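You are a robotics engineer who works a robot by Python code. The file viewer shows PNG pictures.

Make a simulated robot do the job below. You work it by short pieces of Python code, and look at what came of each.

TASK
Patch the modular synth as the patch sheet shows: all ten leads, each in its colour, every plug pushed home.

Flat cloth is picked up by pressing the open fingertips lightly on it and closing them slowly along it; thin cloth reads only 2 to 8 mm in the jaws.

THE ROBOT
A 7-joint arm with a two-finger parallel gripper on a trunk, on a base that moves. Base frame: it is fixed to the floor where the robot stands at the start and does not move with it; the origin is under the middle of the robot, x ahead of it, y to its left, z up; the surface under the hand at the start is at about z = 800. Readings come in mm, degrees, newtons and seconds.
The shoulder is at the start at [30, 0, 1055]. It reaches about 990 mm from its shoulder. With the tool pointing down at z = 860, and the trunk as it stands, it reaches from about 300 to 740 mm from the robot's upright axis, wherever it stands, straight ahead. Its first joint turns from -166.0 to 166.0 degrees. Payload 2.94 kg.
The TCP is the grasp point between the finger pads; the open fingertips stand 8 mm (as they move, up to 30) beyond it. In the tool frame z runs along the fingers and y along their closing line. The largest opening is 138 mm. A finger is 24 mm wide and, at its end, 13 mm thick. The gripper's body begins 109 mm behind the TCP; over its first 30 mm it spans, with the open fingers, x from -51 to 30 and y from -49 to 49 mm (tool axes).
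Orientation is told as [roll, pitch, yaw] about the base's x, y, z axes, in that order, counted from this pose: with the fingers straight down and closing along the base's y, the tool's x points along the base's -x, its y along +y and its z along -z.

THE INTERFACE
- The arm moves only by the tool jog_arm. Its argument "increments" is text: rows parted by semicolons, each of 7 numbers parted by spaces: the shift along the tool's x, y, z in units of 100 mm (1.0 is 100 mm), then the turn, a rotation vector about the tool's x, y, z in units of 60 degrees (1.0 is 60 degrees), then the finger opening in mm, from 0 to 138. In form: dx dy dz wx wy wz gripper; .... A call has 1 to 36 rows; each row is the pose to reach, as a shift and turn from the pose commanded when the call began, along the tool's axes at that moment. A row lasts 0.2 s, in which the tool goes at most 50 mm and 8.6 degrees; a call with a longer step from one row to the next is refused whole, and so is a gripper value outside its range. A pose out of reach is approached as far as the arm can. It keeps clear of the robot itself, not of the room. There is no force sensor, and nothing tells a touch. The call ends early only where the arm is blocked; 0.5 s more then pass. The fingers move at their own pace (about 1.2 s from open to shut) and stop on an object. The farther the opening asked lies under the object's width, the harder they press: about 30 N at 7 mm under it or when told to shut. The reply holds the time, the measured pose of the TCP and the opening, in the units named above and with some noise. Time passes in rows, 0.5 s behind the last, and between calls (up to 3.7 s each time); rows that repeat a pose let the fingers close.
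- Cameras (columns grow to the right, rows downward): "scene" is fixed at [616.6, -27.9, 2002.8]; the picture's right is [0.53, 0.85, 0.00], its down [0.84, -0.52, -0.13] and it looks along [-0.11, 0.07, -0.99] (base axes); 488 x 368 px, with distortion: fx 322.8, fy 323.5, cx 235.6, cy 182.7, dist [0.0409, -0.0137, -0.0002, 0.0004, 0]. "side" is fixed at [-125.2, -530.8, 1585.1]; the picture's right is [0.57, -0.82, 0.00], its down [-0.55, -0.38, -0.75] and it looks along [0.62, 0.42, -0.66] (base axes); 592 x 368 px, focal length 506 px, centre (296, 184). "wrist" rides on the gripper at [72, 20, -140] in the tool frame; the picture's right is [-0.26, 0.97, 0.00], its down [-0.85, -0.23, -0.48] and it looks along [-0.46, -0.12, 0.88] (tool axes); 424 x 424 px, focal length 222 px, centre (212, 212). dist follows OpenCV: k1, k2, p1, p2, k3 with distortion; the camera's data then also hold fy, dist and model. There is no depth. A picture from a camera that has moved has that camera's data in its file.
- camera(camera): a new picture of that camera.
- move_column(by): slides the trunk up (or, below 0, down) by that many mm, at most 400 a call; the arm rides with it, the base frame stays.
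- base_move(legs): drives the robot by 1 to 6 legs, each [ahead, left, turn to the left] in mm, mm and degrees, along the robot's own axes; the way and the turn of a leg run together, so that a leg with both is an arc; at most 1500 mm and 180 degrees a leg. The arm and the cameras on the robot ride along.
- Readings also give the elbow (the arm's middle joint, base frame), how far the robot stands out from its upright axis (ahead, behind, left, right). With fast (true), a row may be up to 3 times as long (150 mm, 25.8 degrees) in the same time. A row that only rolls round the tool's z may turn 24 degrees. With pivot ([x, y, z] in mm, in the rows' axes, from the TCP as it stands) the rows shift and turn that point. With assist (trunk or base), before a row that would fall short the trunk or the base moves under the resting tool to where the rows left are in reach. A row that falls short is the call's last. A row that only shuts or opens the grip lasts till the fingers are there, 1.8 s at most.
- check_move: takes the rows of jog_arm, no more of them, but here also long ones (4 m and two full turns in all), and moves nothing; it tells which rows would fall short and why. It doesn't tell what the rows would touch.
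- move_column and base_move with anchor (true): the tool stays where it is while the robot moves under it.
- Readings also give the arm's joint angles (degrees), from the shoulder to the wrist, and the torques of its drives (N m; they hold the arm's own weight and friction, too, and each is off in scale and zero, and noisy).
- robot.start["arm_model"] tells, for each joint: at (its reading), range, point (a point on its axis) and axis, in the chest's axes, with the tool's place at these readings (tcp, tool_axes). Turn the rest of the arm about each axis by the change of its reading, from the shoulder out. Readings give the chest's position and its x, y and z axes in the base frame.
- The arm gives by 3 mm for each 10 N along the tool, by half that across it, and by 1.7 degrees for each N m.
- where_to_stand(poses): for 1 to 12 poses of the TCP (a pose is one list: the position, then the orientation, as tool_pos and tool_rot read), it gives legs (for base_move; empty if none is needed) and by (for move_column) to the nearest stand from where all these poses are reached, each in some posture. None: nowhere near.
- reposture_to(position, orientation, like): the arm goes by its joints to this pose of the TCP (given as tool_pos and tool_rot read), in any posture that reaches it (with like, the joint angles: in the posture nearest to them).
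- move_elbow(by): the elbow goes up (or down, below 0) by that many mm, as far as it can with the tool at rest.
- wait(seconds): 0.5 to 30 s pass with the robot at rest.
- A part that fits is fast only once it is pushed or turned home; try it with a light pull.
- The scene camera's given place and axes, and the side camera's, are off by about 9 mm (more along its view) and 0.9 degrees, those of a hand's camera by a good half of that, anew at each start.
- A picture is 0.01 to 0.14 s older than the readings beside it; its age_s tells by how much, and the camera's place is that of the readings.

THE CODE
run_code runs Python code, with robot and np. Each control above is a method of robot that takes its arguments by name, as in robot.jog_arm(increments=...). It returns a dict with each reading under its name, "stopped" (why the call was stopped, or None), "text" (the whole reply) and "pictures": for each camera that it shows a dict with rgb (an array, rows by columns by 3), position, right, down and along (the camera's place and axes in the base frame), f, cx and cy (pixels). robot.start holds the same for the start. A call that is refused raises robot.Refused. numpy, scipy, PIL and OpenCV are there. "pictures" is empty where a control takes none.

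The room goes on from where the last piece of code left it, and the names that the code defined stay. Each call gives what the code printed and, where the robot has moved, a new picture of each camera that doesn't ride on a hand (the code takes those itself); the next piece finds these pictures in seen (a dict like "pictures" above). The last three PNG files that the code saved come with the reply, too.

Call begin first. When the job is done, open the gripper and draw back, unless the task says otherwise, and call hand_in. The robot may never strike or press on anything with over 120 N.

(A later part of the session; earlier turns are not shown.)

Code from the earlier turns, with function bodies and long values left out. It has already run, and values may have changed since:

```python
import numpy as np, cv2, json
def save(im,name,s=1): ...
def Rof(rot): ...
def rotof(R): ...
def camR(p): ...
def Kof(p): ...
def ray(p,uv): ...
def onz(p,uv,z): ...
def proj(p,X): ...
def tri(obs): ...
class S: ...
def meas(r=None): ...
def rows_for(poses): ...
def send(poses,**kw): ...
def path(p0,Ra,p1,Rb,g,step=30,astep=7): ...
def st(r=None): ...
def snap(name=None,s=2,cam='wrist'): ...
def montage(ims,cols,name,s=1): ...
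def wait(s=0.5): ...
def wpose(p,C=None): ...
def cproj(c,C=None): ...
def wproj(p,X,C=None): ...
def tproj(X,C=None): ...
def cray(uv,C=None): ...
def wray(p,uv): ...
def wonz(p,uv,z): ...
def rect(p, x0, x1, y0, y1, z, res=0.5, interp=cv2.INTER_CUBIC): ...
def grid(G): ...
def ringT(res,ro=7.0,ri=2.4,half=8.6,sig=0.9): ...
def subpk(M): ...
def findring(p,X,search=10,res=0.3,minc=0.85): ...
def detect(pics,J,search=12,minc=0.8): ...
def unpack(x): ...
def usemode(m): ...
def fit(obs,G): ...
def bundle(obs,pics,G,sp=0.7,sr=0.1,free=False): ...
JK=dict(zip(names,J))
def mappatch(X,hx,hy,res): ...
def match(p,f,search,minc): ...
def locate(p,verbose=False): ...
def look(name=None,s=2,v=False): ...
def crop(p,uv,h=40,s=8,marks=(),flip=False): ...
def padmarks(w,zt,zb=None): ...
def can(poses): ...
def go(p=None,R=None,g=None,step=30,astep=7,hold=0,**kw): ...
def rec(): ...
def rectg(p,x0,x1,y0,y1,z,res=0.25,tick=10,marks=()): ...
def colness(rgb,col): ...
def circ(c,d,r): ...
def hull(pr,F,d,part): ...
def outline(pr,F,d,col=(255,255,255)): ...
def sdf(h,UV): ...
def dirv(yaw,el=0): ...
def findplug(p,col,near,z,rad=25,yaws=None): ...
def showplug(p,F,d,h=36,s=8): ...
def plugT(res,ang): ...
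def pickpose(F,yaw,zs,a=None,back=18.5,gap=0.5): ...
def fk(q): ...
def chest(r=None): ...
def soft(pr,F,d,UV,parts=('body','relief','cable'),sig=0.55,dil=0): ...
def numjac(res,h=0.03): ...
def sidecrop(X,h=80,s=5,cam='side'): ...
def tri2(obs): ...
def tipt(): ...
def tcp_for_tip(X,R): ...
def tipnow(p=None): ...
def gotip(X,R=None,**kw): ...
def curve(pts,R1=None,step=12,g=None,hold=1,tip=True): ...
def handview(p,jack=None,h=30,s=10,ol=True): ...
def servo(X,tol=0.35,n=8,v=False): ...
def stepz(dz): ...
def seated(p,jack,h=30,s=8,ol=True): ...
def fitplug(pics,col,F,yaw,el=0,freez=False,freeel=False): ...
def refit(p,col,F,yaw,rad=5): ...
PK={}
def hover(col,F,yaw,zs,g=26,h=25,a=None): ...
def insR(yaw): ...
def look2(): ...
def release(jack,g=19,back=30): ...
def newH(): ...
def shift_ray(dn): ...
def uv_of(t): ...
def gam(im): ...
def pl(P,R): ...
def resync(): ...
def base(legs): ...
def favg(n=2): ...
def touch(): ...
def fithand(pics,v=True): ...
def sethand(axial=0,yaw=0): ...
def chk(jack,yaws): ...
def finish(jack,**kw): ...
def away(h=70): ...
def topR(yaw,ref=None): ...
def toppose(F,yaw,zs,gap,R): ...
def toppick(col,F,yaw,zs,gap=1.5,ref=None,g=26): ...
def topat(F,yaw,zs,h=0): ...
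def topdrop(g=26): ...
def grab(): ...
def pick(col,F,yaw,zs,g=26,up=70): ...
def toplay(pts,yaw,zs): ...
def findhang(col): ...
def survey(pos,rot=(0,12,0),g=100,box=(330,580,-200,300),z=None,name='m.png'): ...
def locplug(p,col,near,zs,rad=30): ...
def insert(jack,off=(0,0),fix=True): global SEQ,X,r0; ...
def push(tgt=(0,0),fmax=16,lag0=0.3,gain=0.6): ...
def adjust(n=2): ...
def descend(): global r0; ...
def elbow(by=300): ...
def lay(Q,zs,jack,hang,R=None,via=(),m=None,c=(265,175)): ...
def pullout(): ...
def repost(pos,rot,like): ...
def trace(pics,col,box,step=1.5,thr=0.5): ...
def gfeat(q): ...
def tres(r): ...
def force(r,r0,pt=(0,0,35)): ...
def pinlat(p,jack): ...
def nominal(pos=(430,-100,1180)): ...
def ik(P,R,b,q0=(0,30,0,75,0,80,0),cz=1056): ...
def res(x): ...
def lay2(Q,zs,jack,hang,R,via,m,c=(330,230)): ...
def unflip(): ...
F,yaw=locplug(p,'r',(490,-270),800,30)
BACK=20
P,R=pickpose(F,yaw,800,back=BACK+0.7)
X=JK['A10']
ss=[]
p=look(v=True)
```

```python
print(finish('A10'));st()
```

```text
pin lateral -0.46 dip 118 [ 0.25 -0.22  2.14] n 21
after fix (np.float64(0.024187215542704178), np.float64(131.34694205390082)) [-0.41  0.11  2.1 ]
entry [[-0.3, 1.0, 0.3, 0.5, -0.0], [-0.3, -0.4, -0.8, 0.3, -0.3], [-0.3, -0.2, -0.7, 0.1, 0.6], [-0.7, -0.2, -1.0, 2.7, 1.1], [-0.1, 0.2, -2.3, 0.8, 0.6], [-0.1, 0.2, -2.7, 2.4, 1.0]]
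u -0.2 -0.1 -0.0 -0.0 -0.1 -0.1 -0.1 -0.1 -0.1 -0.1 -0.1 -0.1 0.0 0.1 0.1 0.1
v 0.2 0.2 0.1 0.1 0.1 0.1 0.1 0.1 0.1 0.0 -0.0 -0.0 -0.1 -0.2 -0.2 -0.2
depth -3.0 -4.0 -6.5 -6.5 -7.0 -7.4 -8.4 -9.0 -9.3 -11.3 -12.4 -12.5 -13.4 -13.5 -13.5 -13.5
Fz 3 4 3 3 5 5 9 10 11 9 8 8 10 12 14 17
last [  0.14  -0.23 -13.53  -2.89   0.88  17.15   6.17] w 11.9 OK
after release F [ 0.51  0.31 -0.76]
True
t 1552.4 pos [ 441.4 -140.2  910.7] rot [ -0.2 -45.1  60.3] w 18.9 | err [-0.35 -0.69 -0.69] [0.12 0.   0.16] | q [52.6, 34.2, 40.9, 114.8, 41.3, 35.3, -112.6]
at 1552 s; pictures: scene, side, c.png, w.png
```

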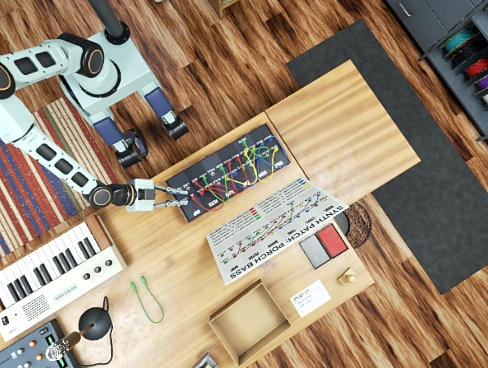

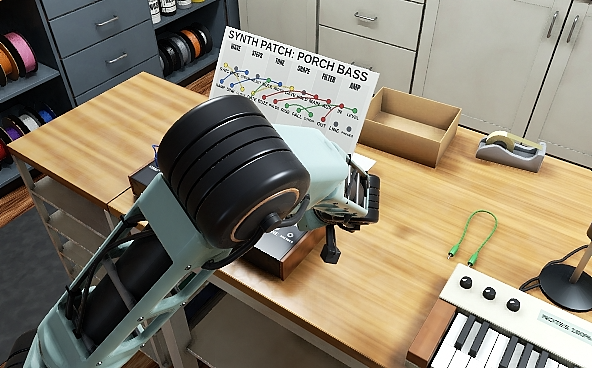

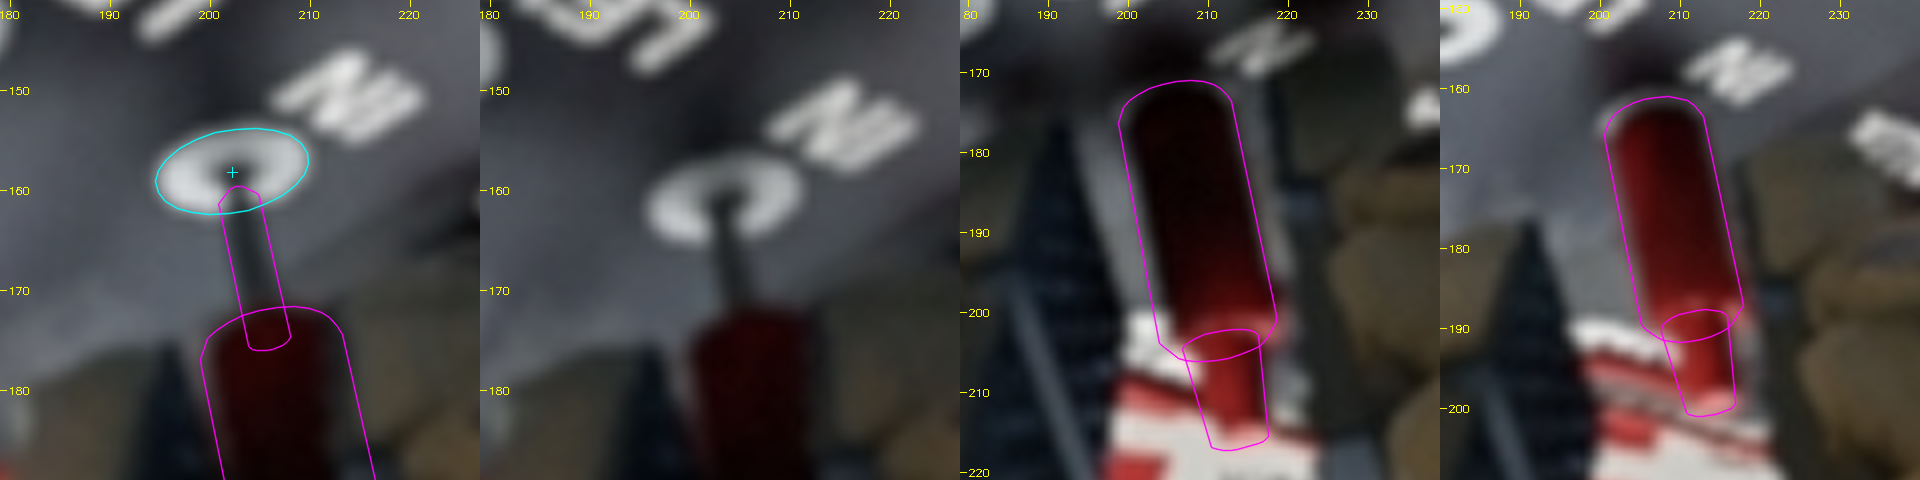

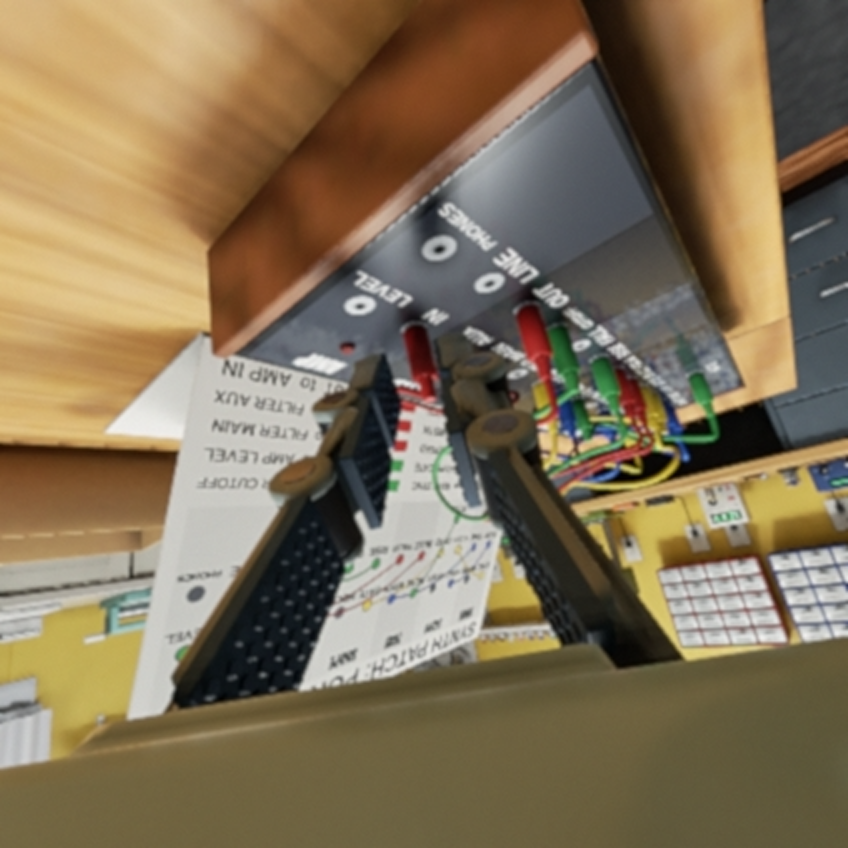

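```python
A=50;BACK=18.8
away(110);go([400,-170,1120],[0,0,20]);nominal((400,-165,1170))
p=survey([400,-70,1085],(0,15,0),g=125);save(sidecrop([450,-60,900],70,6),'s.png')
go([400,-165,1170],[0,0,0],g=100)
base([[50,-90,0]])
go([570,-370,1050],[0,0,0],g=120,hold=2);p=look();save(p['rgb'],'w.png',2)
G3a=locplug(p,'g',(616,-405),800,12)
s_=seen['scene']
```

```text
t 1559.7 pos [ 399.7 -165.3 1170.6] rot [-0.2  0.3  0. ] w 25.5 | err [-0.3 -0.3  0.6] [-0.2  0.3  0. ] | q [1.4, 14.0, 1.2, 74.5, -0.5, 91.9, 0.0]
None
locate n 27 res 0.10 corr [-0.74  0.3   0.4   0.06  0.06  0.1 ]
None [-48.6, -251.8, 0.5] [450.0, -254.1, 1171.4] [0.2, 0.1, 0.3] [-49.1, -252.3, 1056.9]
plug [ 603.2  -405.78  805.9 ] yaw 176.8 score 0.65 rms 0.08
at 1567 s; pictures: scene, side, m.png, s.png, w.png
```

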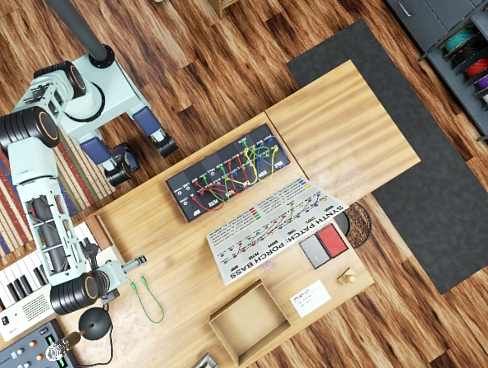

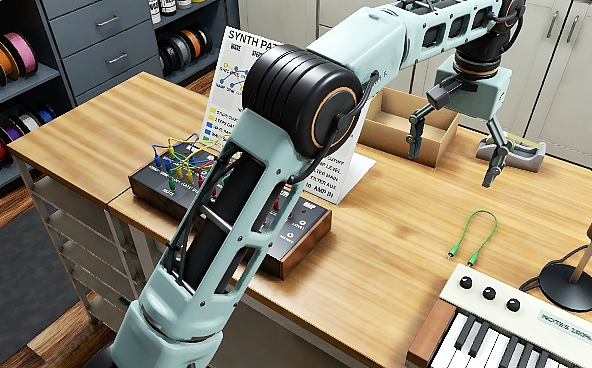

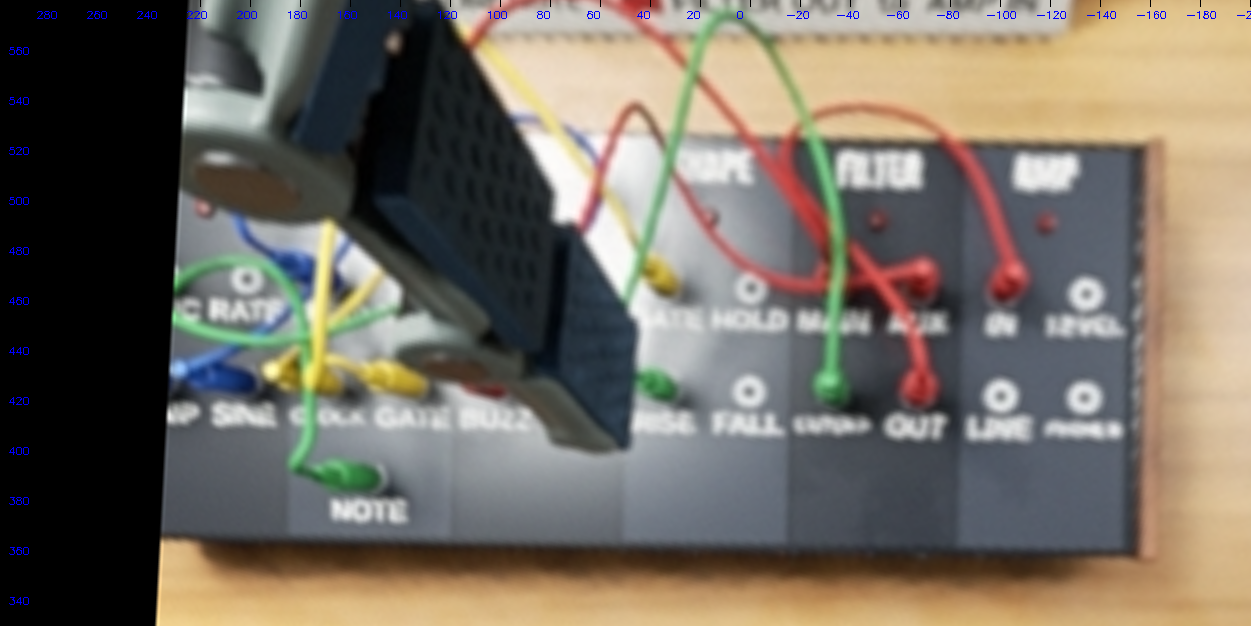

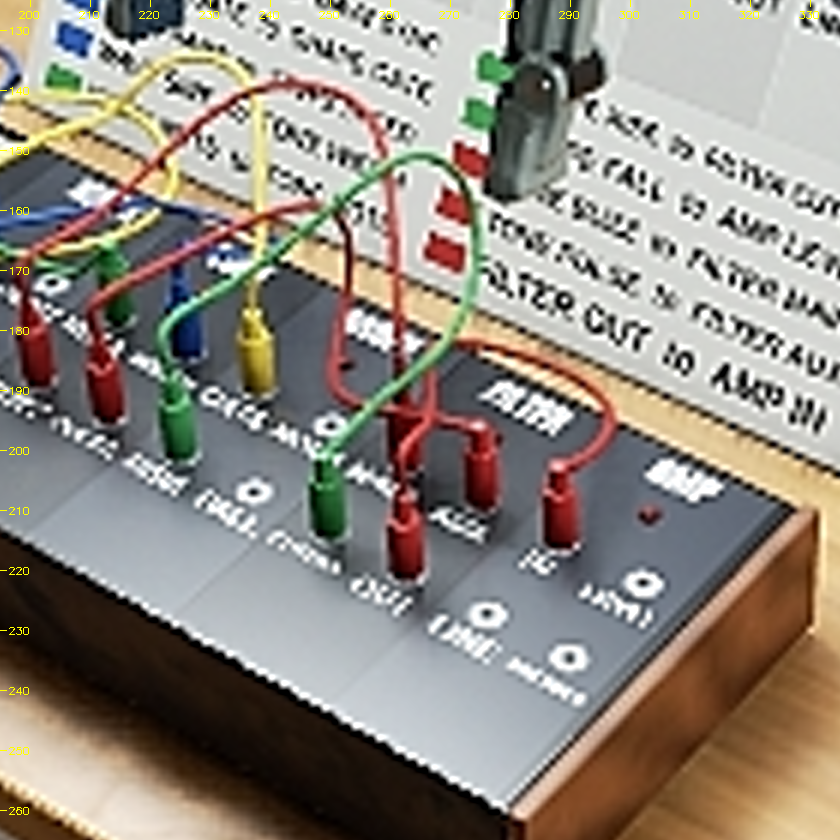

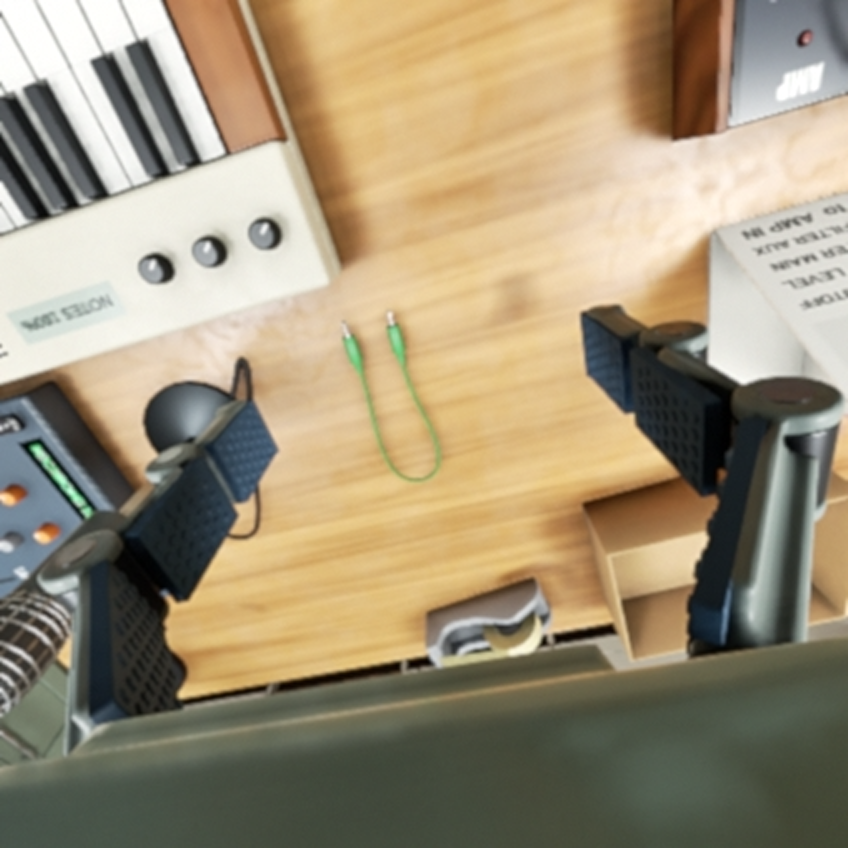

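```python
sc=snap(cam='scene');m_=tri2([(p,(12,325)),(sc,(58,350))]);print('mic',m_)
assert m_[1]<-560
q=toppick('g',*G3a,800,ref=0)
toplay([[590,-400,6],[540,-365,6]],150,800)
toplay([[475,-320,6],[445,-275,6],[440,-228,5]],88,800)
toplay([[440,-225,0.3]],88,800);topdrop()
p=survey([450,-290,1010],(0,0,-45),g=100,box=(360,760,-480,-150),z=805)
F,yaw=locplug(p,'g',(440,-238),800,15)
```

```text
mic [ 654.91 -624.11 1037.99]
top [ 602.37 -406.49  805.9 ] 177.1597680297841 0.859514 0.1372002239192747 [-0.88  0.62  0.  ]
F [-0.16 -0.15  0.13]
width 11.5
locate: too few 2
plug [ 425.22 -228.75  805.9 ] yaw 128.6 score 0.77 rms 0.11
at 1584 s; pictures: scene, side, m.png
```

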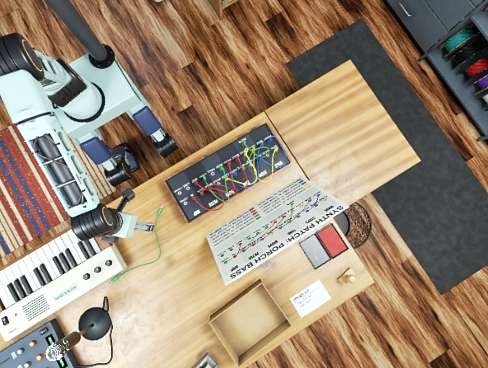

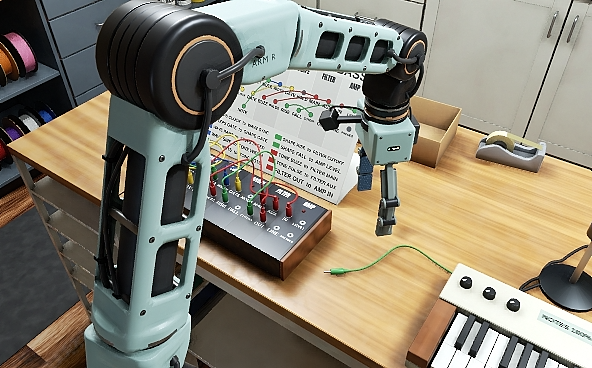

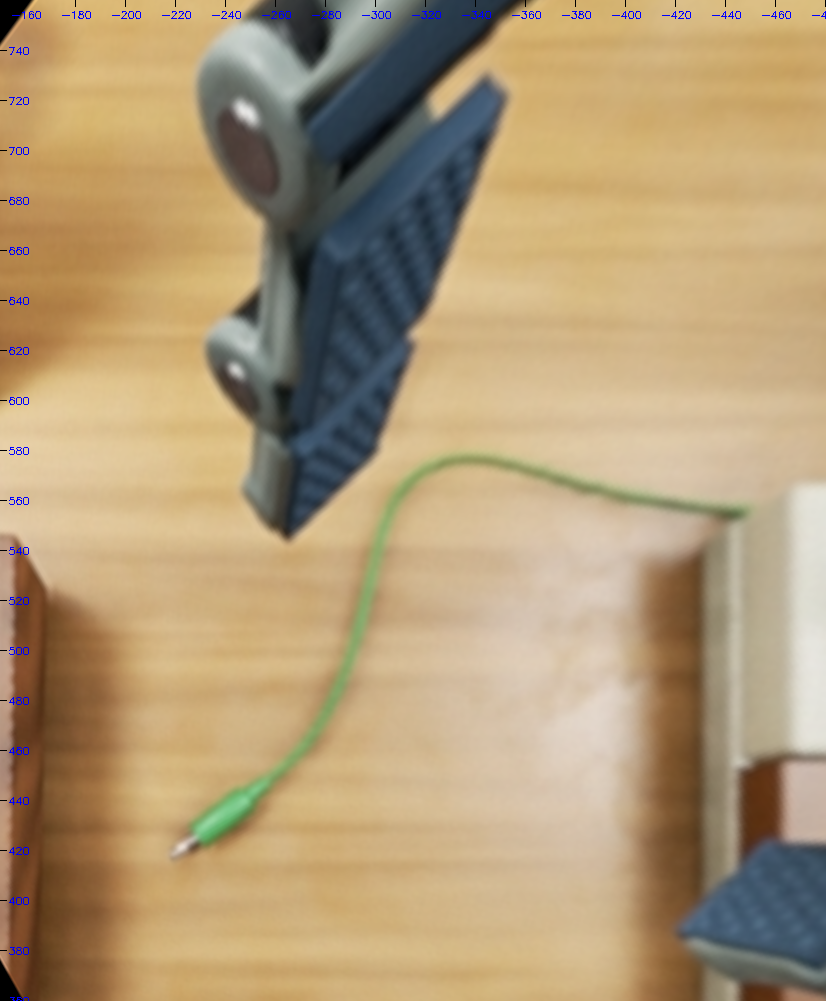

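```python
go([445,-270,1000],[0,25,-50],g=26)
P,R=pickpose(F,yaw,800);print(ik(P,R,chest()[0][:2],(0,50,0,60,40,90,30)))
pick('g',F,yaw,800)
```

```text
(array([16., 60., -0., 70., 27., 93., 26.]), np.float64(0.0))
hover [ 425.21 -226.6   805.9 ] yaw 127.0 score 0.84 rms 0.10 12 vis-cmd [-1.88  0.42 -0.39]
touch 8: corner-zs 1.32 Ft [ 4.35 -0.16 38.96] dt [ 0.64 -0.    0.77] back 17.5 score 0.83 rms 0.15 F [-0.14  0.55  2.47] loc 7
touch 3: corner-zs 1.24 Ft [ 5.72 -0.7  40.56] dt [ 0.64 -0.01  0.77] back 19.6 score 0.82 rms 0.16 F [-0.39  0.62  2.44] loc 7
width 12.0 F [-0.12  0.45 -1.07]
hand fit: axial 0.65 yaw 0.71 tip y 0.14 rms 0.80
t 1600.2 pos [ 449.7 -255.4  846.2] rot [  0.   50.2 -50.8] w 12.0 | err [0.03 0.36 0.42] [ 0.15  0.13 -0.39] | q [10.7, 59.6, -9.0, 69.3, 32.3, 97.5, 23.1]
at 1600 s; pictures: scene, side, c.png
```

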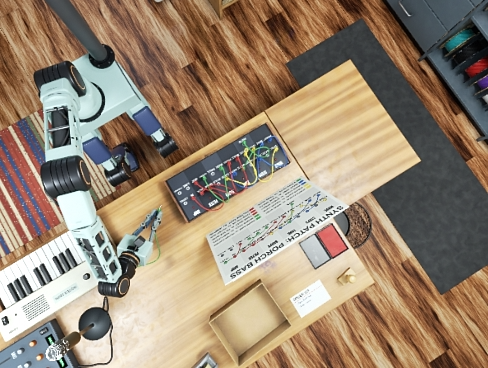

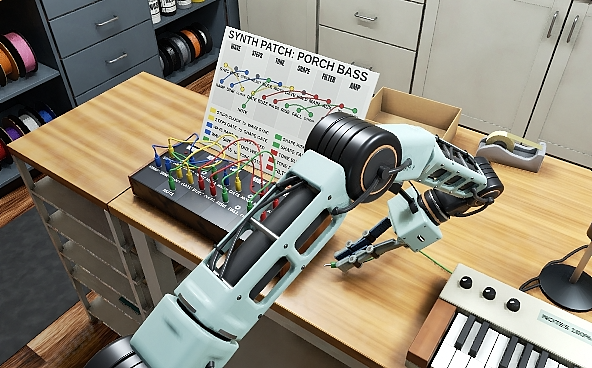

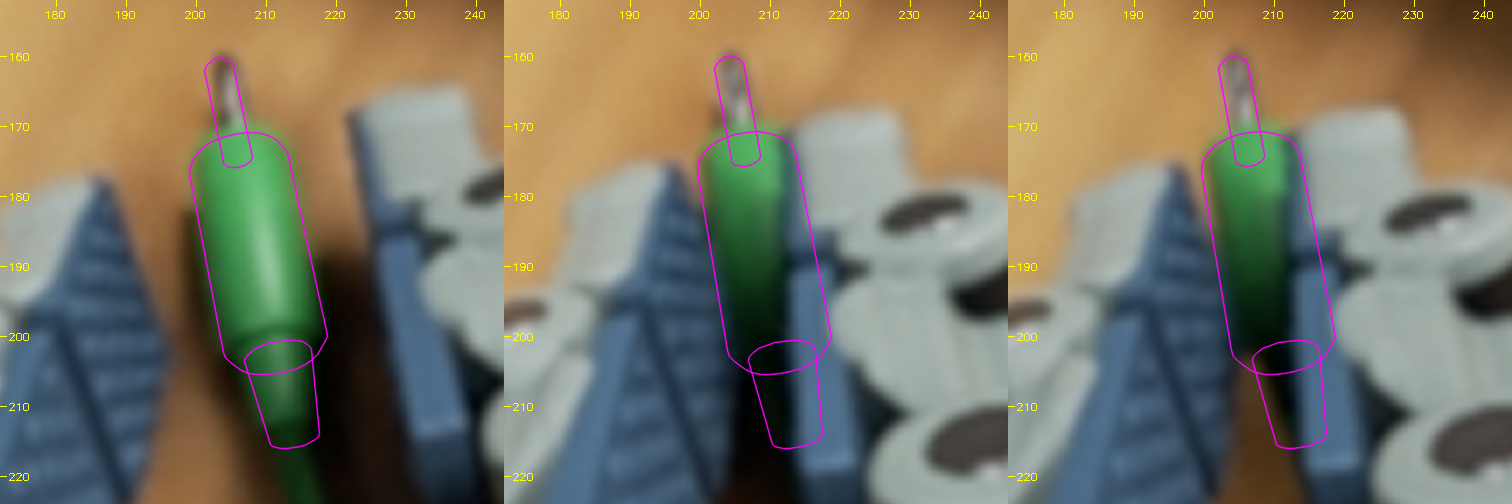

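```python
sethand(0.6,0.7)
curve([[450,-240,880],[540,-270,950]],Rof([0,15,-35]),step=8);s1=snap(cam='scene')
curve([[570,-310,1040],[565,-330,1120]],insR(0),step=8);wait(1);s2=snap(cam='side')
gotip([440,-330,1140],step=10);wait(2);st()
base([[-60,55,0]]);wait(2)
chk('A11',[0,10,25]);chk('B7',[0,5]);hang=findhang('g')
montage([crop(s1,(135,265),50,6),crop(s2,(440,220),100,3)],2,'c.png')
```

```text
t 1617.9 pos [ 417.3 -329.4 1190.7] rot [ -0.9 -39.9   0.3] w 12.0 | err [-1.05  0.13  1.33] [ 0.01  0.03 -0.28] | q [-17.8, -20.8, -24.6, 115.6, -5.8, 43.8, -5.3]
None [-105.6, -199.4, 0.6] [357.3, -276.4, 1190.5] [-0.9, -39.9, 0.3] [-108.5, -198.6, 1057.8]
A11 0 every row is in reach
A11 10 every row is in reach
A11 25 every row is in reach
B7 0 every row is in reach
B7 5 every row is in reach
hang [ 436.52 -294.87  936.02] [  58.  -18. -205.] 0.46
at 1623 s; pictures: scene, side, s.png, c.png
```

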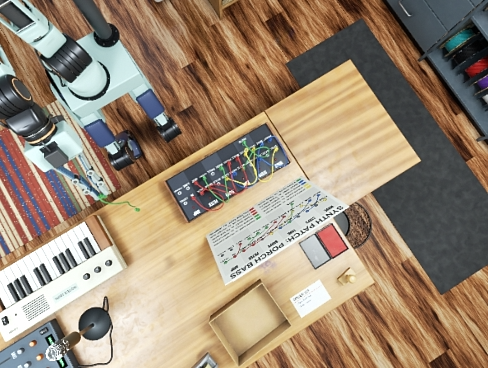

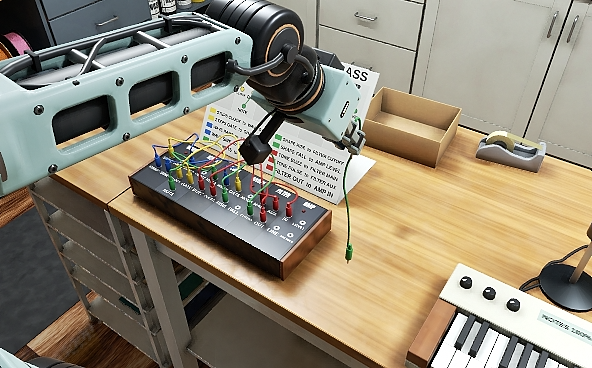

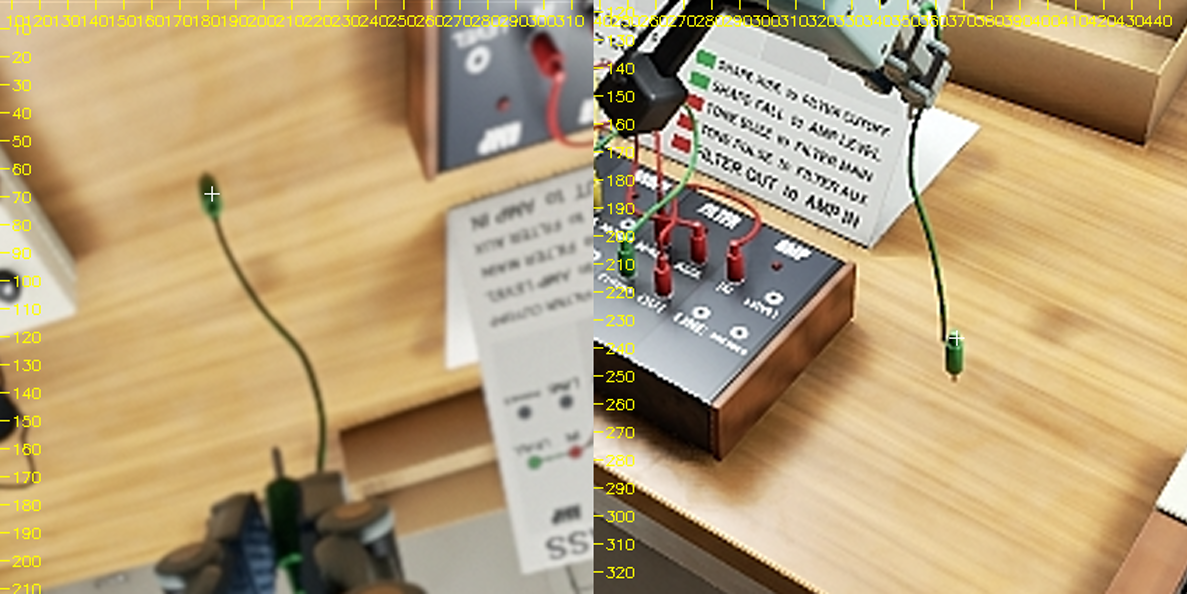

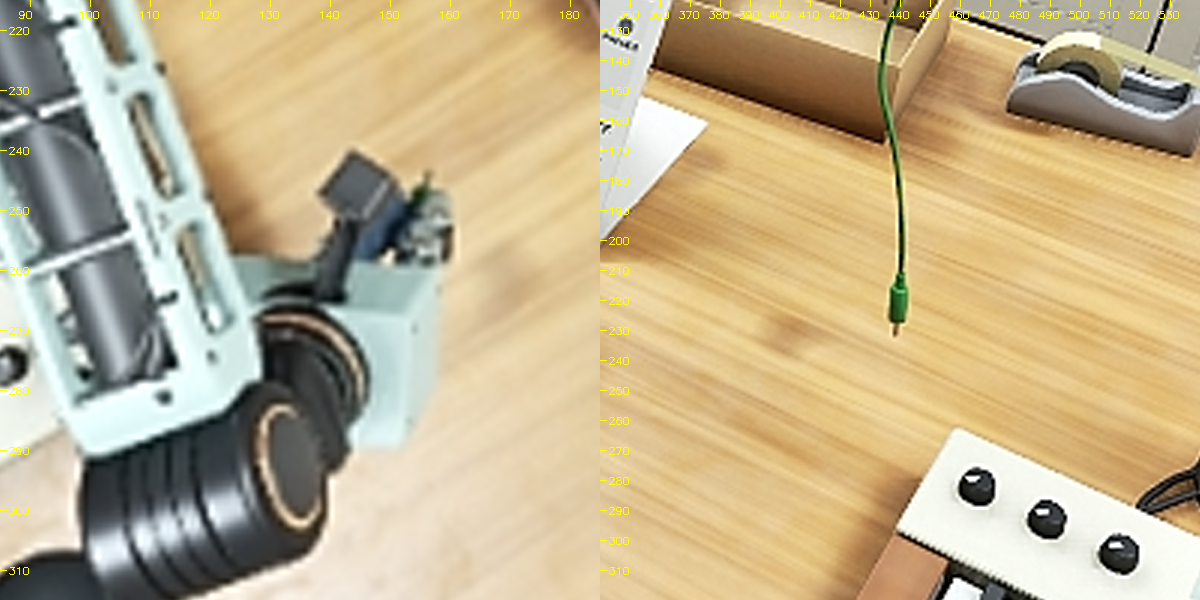

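```python
gotip([400,-355,1110],insR(8),step=6);wait(10);hang=findhang('g')
assert abs((hang-tipnow())[2]+228)<14
p=lay2((435,-372),800,'A11',hang,insR(15),[[440,-230,930],[458,-160,898]],(0,1,0))
```

```text
hang [ 438. -355.  881.] [  38.    0. -229.] 0.86
locate n 22 res 0.07 corr [ 0.28  0.43 -0.06 -0.01 -0.   -0.04]
t 1657.2 pos [ 442.2 -143.5  929.8] rot [ -0.9 -39.9  15.5] w 12.0 | err [-0.33 -2.94  0.46] [ 0.    0.03 -0.08] | q [-148.9, -16.2, -143.8, 130.1, 25.2, -2.7, -39.7]
at 1658 s; pictures: scene, side, w.png, c.png, s.png
```

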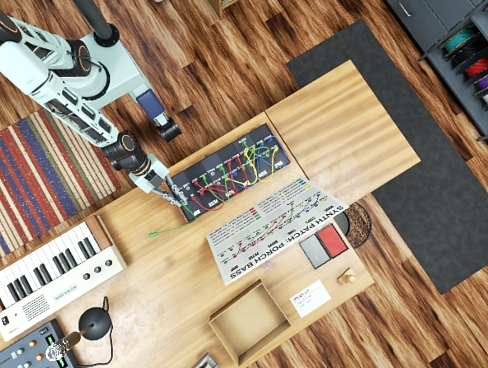

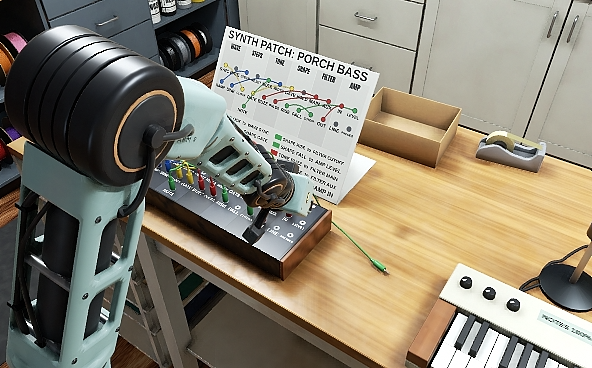

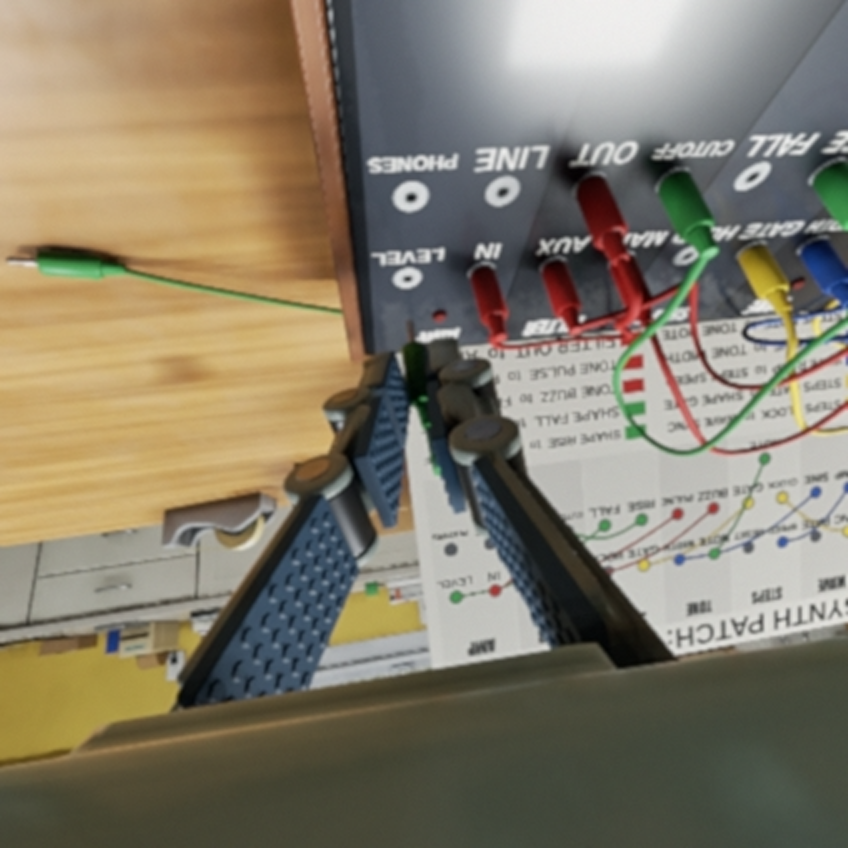

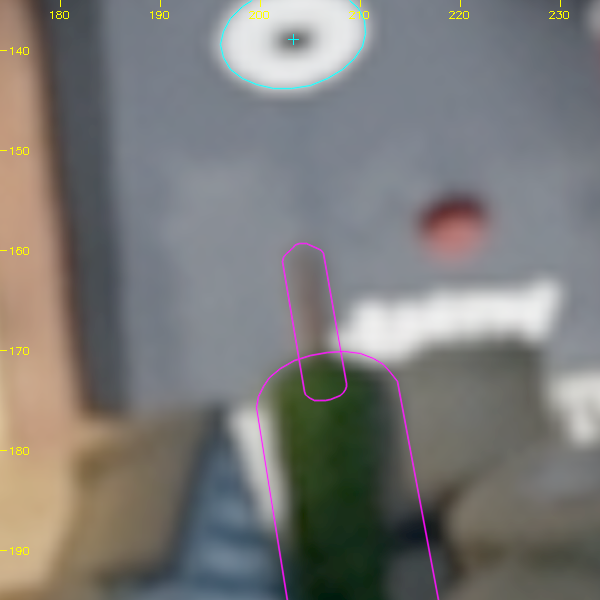

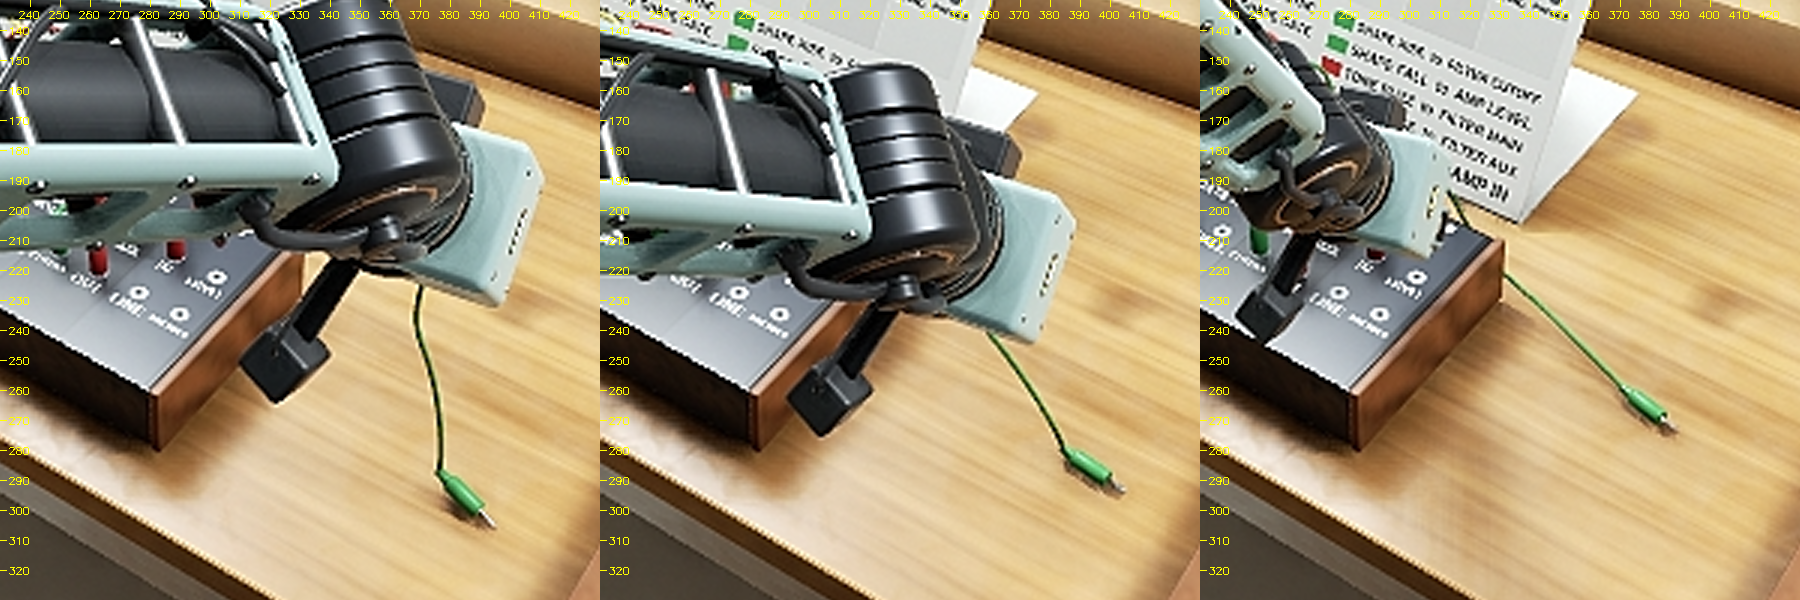

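```python
X=JK['A11'];ok,t=can([(tcp_for_tip(X+[0,0,z],S.R),S.R,0) for z in (15,10,5,0,-5,-10,-15,-24)]+[(tcp_for_tip(X+[0,0,-14],S.R)-30*S.R[:,2],S.R,19)]);print(t)
if ok:
    gotip(X+[0,0,10],step=4,hold=2);st()
```

```text
every row is in reach
t 1658.6 pos [ 442.9 -141.8  917.8] rot [ -0.9 -39.9  15.5] w 12.0 | err [ 0.37 -1.24  0.46] [ 0.    0.03 -0.08] | q [-149.1, -18.3, -143.6, 130.6, 24.8, -5.3, -40.0]
at 1659 s; pictures: scene, side
```

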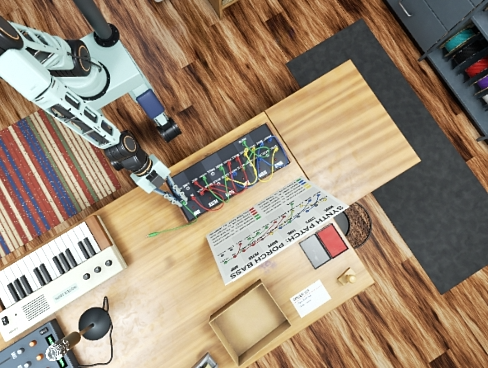

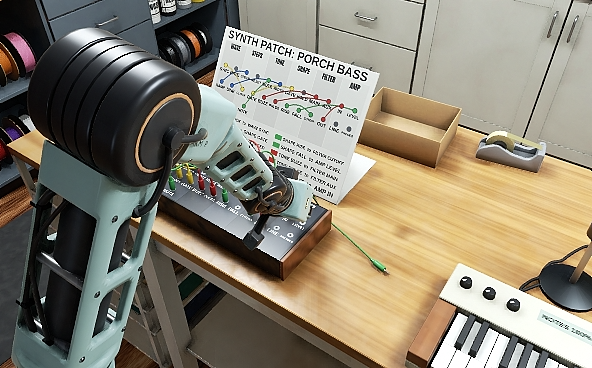

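```python
print(finish('A11'));st()
```

```text
pin lateral 0.01 dip 123 [0.21 0.11 2.3 ] n 21
entry [[0.1, 1.0, 0.2, 2.6, 0.3], [0.1, -0.5, 0.1, 2.4, 1.0], [-0.5, 0.3, -0.9, 3.5, 0.8], [-0.2, -0.1, -1.8, 1.8, 0.7], [-0.3, -0.1, -2.4, 1.8, 0.9], [-0.2, -0.1, -3.2, 4.3, 0.9]]
u -0.2 -0.1 -0.2 -0.2 -0.2 -0.1 -0.0 0.2 0.3 0.3 0.2 0.2 0.1 0.2 0.4 0.2 0.2
v -0.1 -0.0 -0.1 -0.1 -0.1 -0.1 -0.3 -0.3 -0.3 -0.4 -0.4 -0.4 -0.4 -0.4 -0.4 -0.4 -0.4
depth -3.2 -4.1 -5.3 -6.6 -6.6 -7.4 -8.0 -8.3 -9.2 -9.2 -9.4 -11.9 -12.4 -13.4 -13.5 -13.3 -13.4
Fz 6 5 5 5 5 7 8 10 11 12 12 9 11 11 12 14 16
last [  0.25  -0.44 -13.39   0.39   2.09  16.04   7.71] w 12.0 OK
after release F [-0.93  0.03  2.08]
True
t 1674.0 pos [ 421.9 -144.6  917. ] rot [ -0.8 -40.   15.5] w 18.2 | err [0.61 0.61 1.99] [ 0.1  -0.05 -0.01] | q [-132.0, -20.7, -125.2, 134.3, 49.4, -9.6, -67.4]
at 1674 s; pictures: scene, side, c.png, w.png
```

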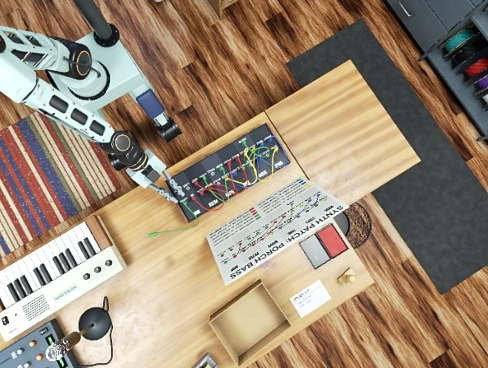

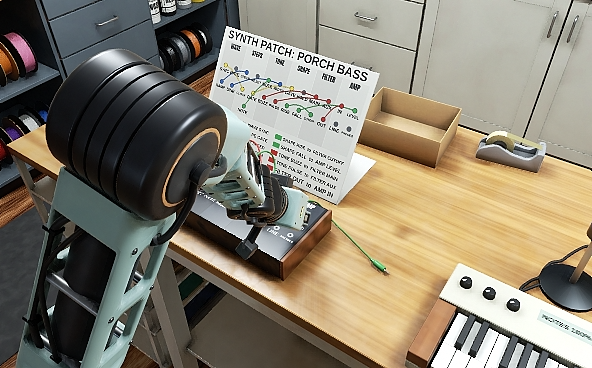

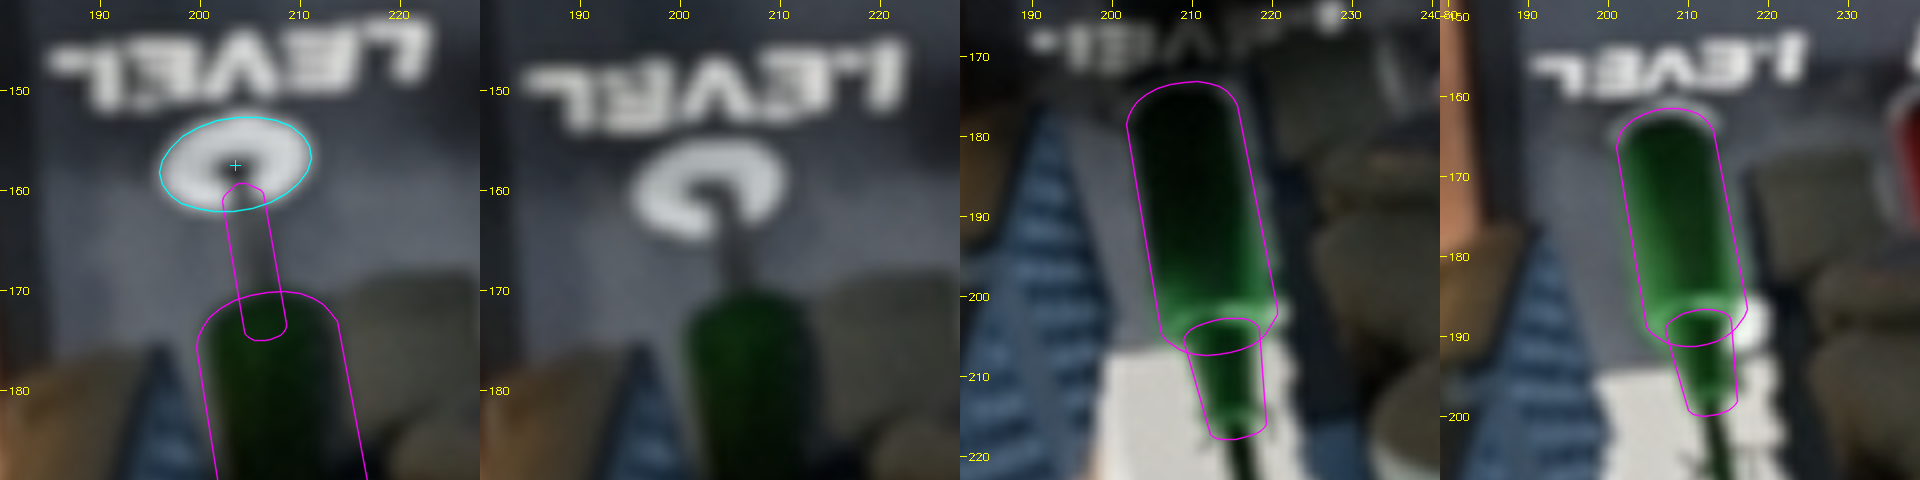

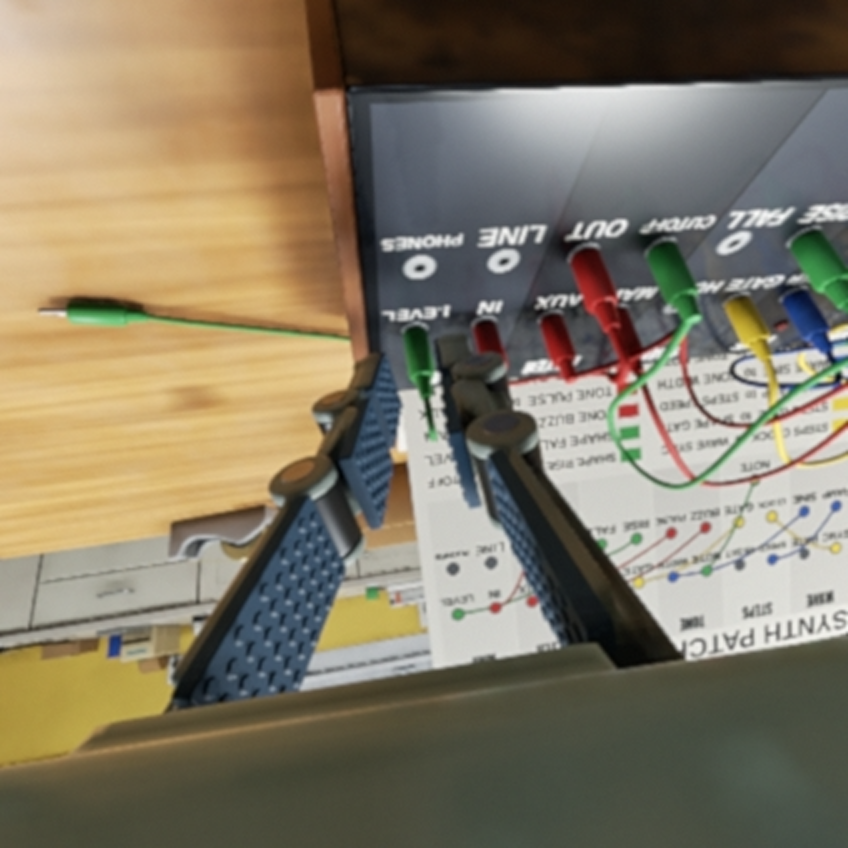

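```python
go(S.p+[-15,0,150],step=15);st();go([420,-170,1220],[0,-35,10]);st()
unflip();nominal((430,-220,1180))
p=survey([480,-260,1030],(0,5,0),g=125,box=(360,660,-420,-20),z=805)
F,yaw=locplug(p,'g',(495,-305),800,30)
save(sidecrop([490,-220,850],70,6),'s.png');st()
```

```text
t 1677.6 pos [ 406.6 -148.  1067. ] rot [ -0.8 -40.   15.5] w 18.2 | err [ 0.31 -2.79  1.99] [ 0.1  -0.05 -0.01] | q [-56.6, -10.0, -50.4, 125.9, -3.5, 21.1, -8.2]
t 1679.4 pos [ 422.9 -171.6 1219.7] rot [ -0.1 -35.    9.9] w 18.2 | err [ 2.9 -1.6 -0.3] [-0.08 -0.01 -0.16] | q [-53.0, -9.3, -46.2, 97.7, -5.2, 53.9, -2.7]
t 1683.1 pos [ 430.  -221.6 1178.5] rot [ 0.1  0.  -0.1] w 25.8 | err [ 0.  -1.6 -1.5] [ 0.1 -0.  -0.1] | q [1.4, 21.8, -2.3, 61.8, 1.0, 96.4, -2.9]
None
locate n 11 res 0.11 corr [-0.64 -0.19 -0.6  -0.07  0.03 -0.07]
plug [ 489.72 -312.03  805.9 ] yaw -104.9 score 0.76 rms 0.11
t 1684.9 pos [ 481.5 -258.1 1030. ] rot [0.1 5.  0. ] w 125.0 | err [1.5 1.9 0. ] [ 0.1   0.   -0.01] | q [4.6, 35.6, -3.0, 65.0, 1.3, 84.6, -6.7]
at 1685 s; pictures: scene, side, m.png, s.png
```

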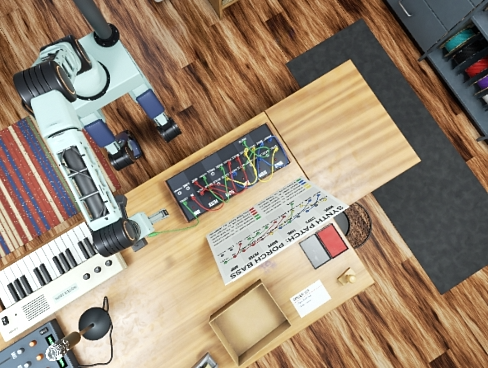

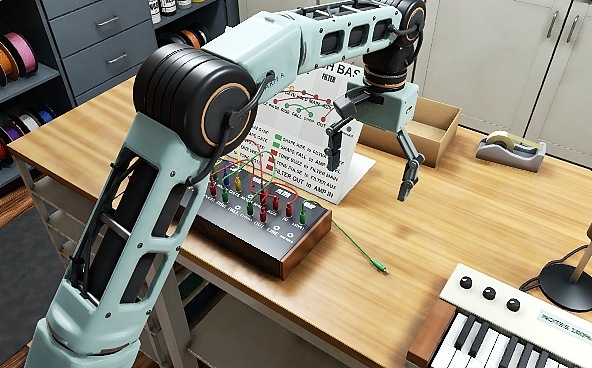

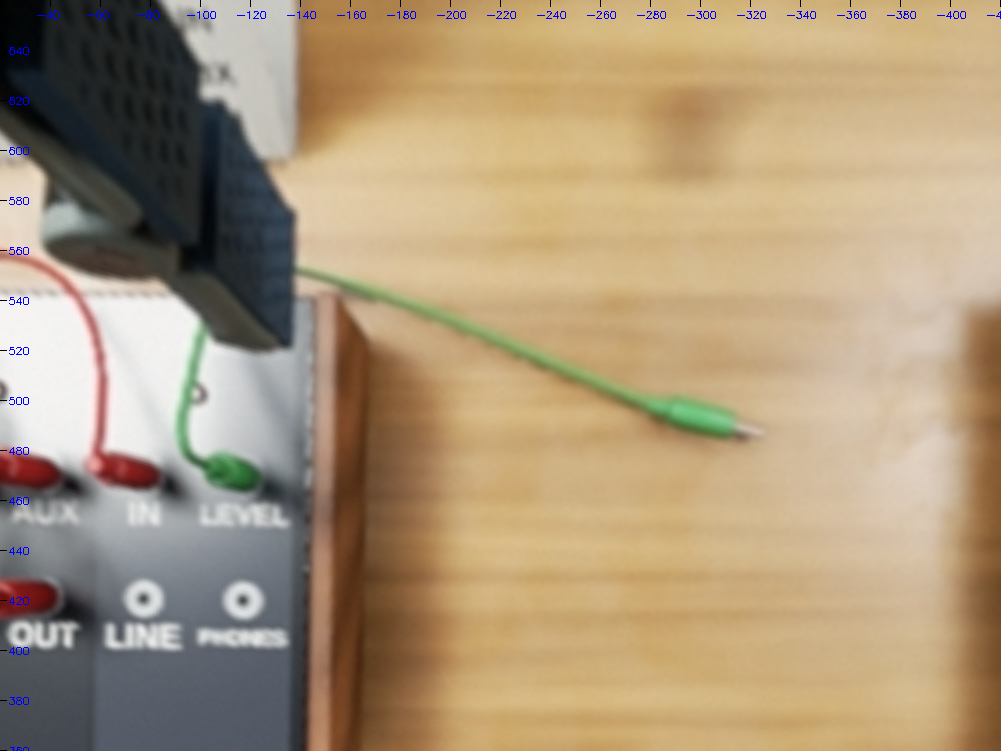

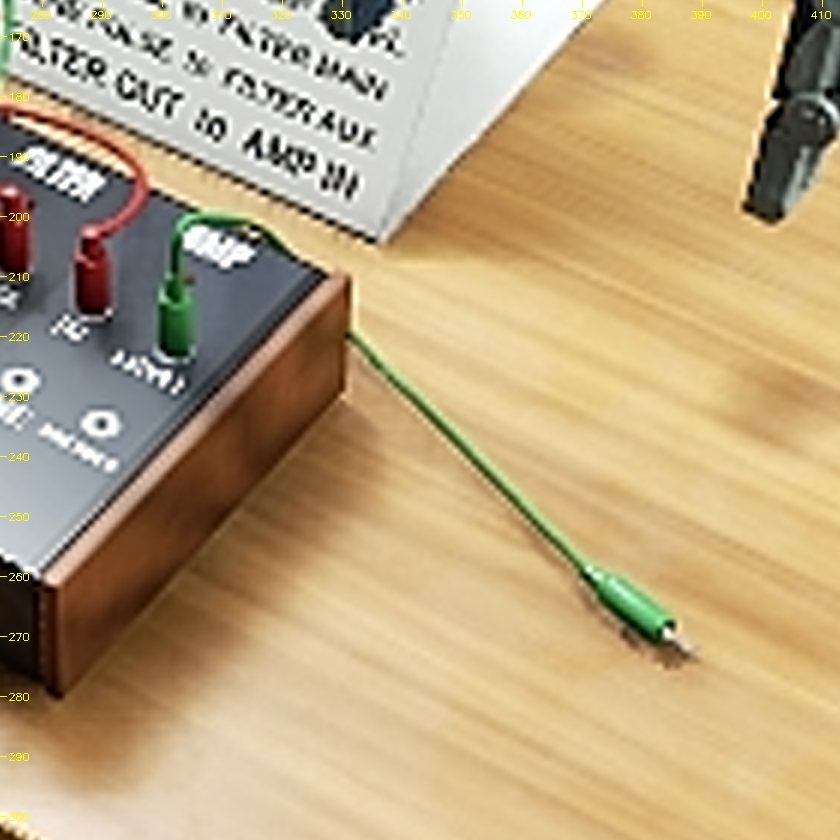

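```python
A=45;BACK=20
P,R=pickpose(F,yaw,800,back=BACK+0.7)
for c in ([-51,49,-109],[-51,-49,-109],[-51,49,-139],[-51,-49,-139],[0,0,-272]): print(P+R@np.array(c))
go([480,-270,1060],[0,15,45],g=26);print(can([(P+[0,0,90],R,26),(P,R,26)]))
go(P+[0,0,90],R);p=hover('g',F,yaw,800);st()
save(sidecrop([500,-200,880],80,5),'s.png');save(crop(p,(208,188),70,5,outline(lambda X:wproj(p,X),PK['F'],dirv(PK['yaw']),(255,0,255))),'c.png')
```

```text
[ 480.13 -157.79  869.8 ]
[ 574.82 -183.04  869.8 ]
[ 485.59 -137.29  891.01]
[ 580.28 -162.54  891.01]
[ 547.87  -93.89 1021.12]
(True, 'every row is in reach')
hover [ 489.58 -312.46  805.9 ] yaw -103.7 score 0.85 rms 0.11 None vis-cmd [-0.26  0.86  1.22]
t 1689.9 pos [ 497.5 -281.   855. ] rot [ 0.2 44.8 75. ] w 26.0 | err [-0.26  0.86  1.22] [ 0.23  0.09 -0.21] | q [-9.7, 58.7, -1.4, 65.3, -39.3, 80.8, -50.5]
at 1690 s; pictures: scene, side, s.png, c.png
```

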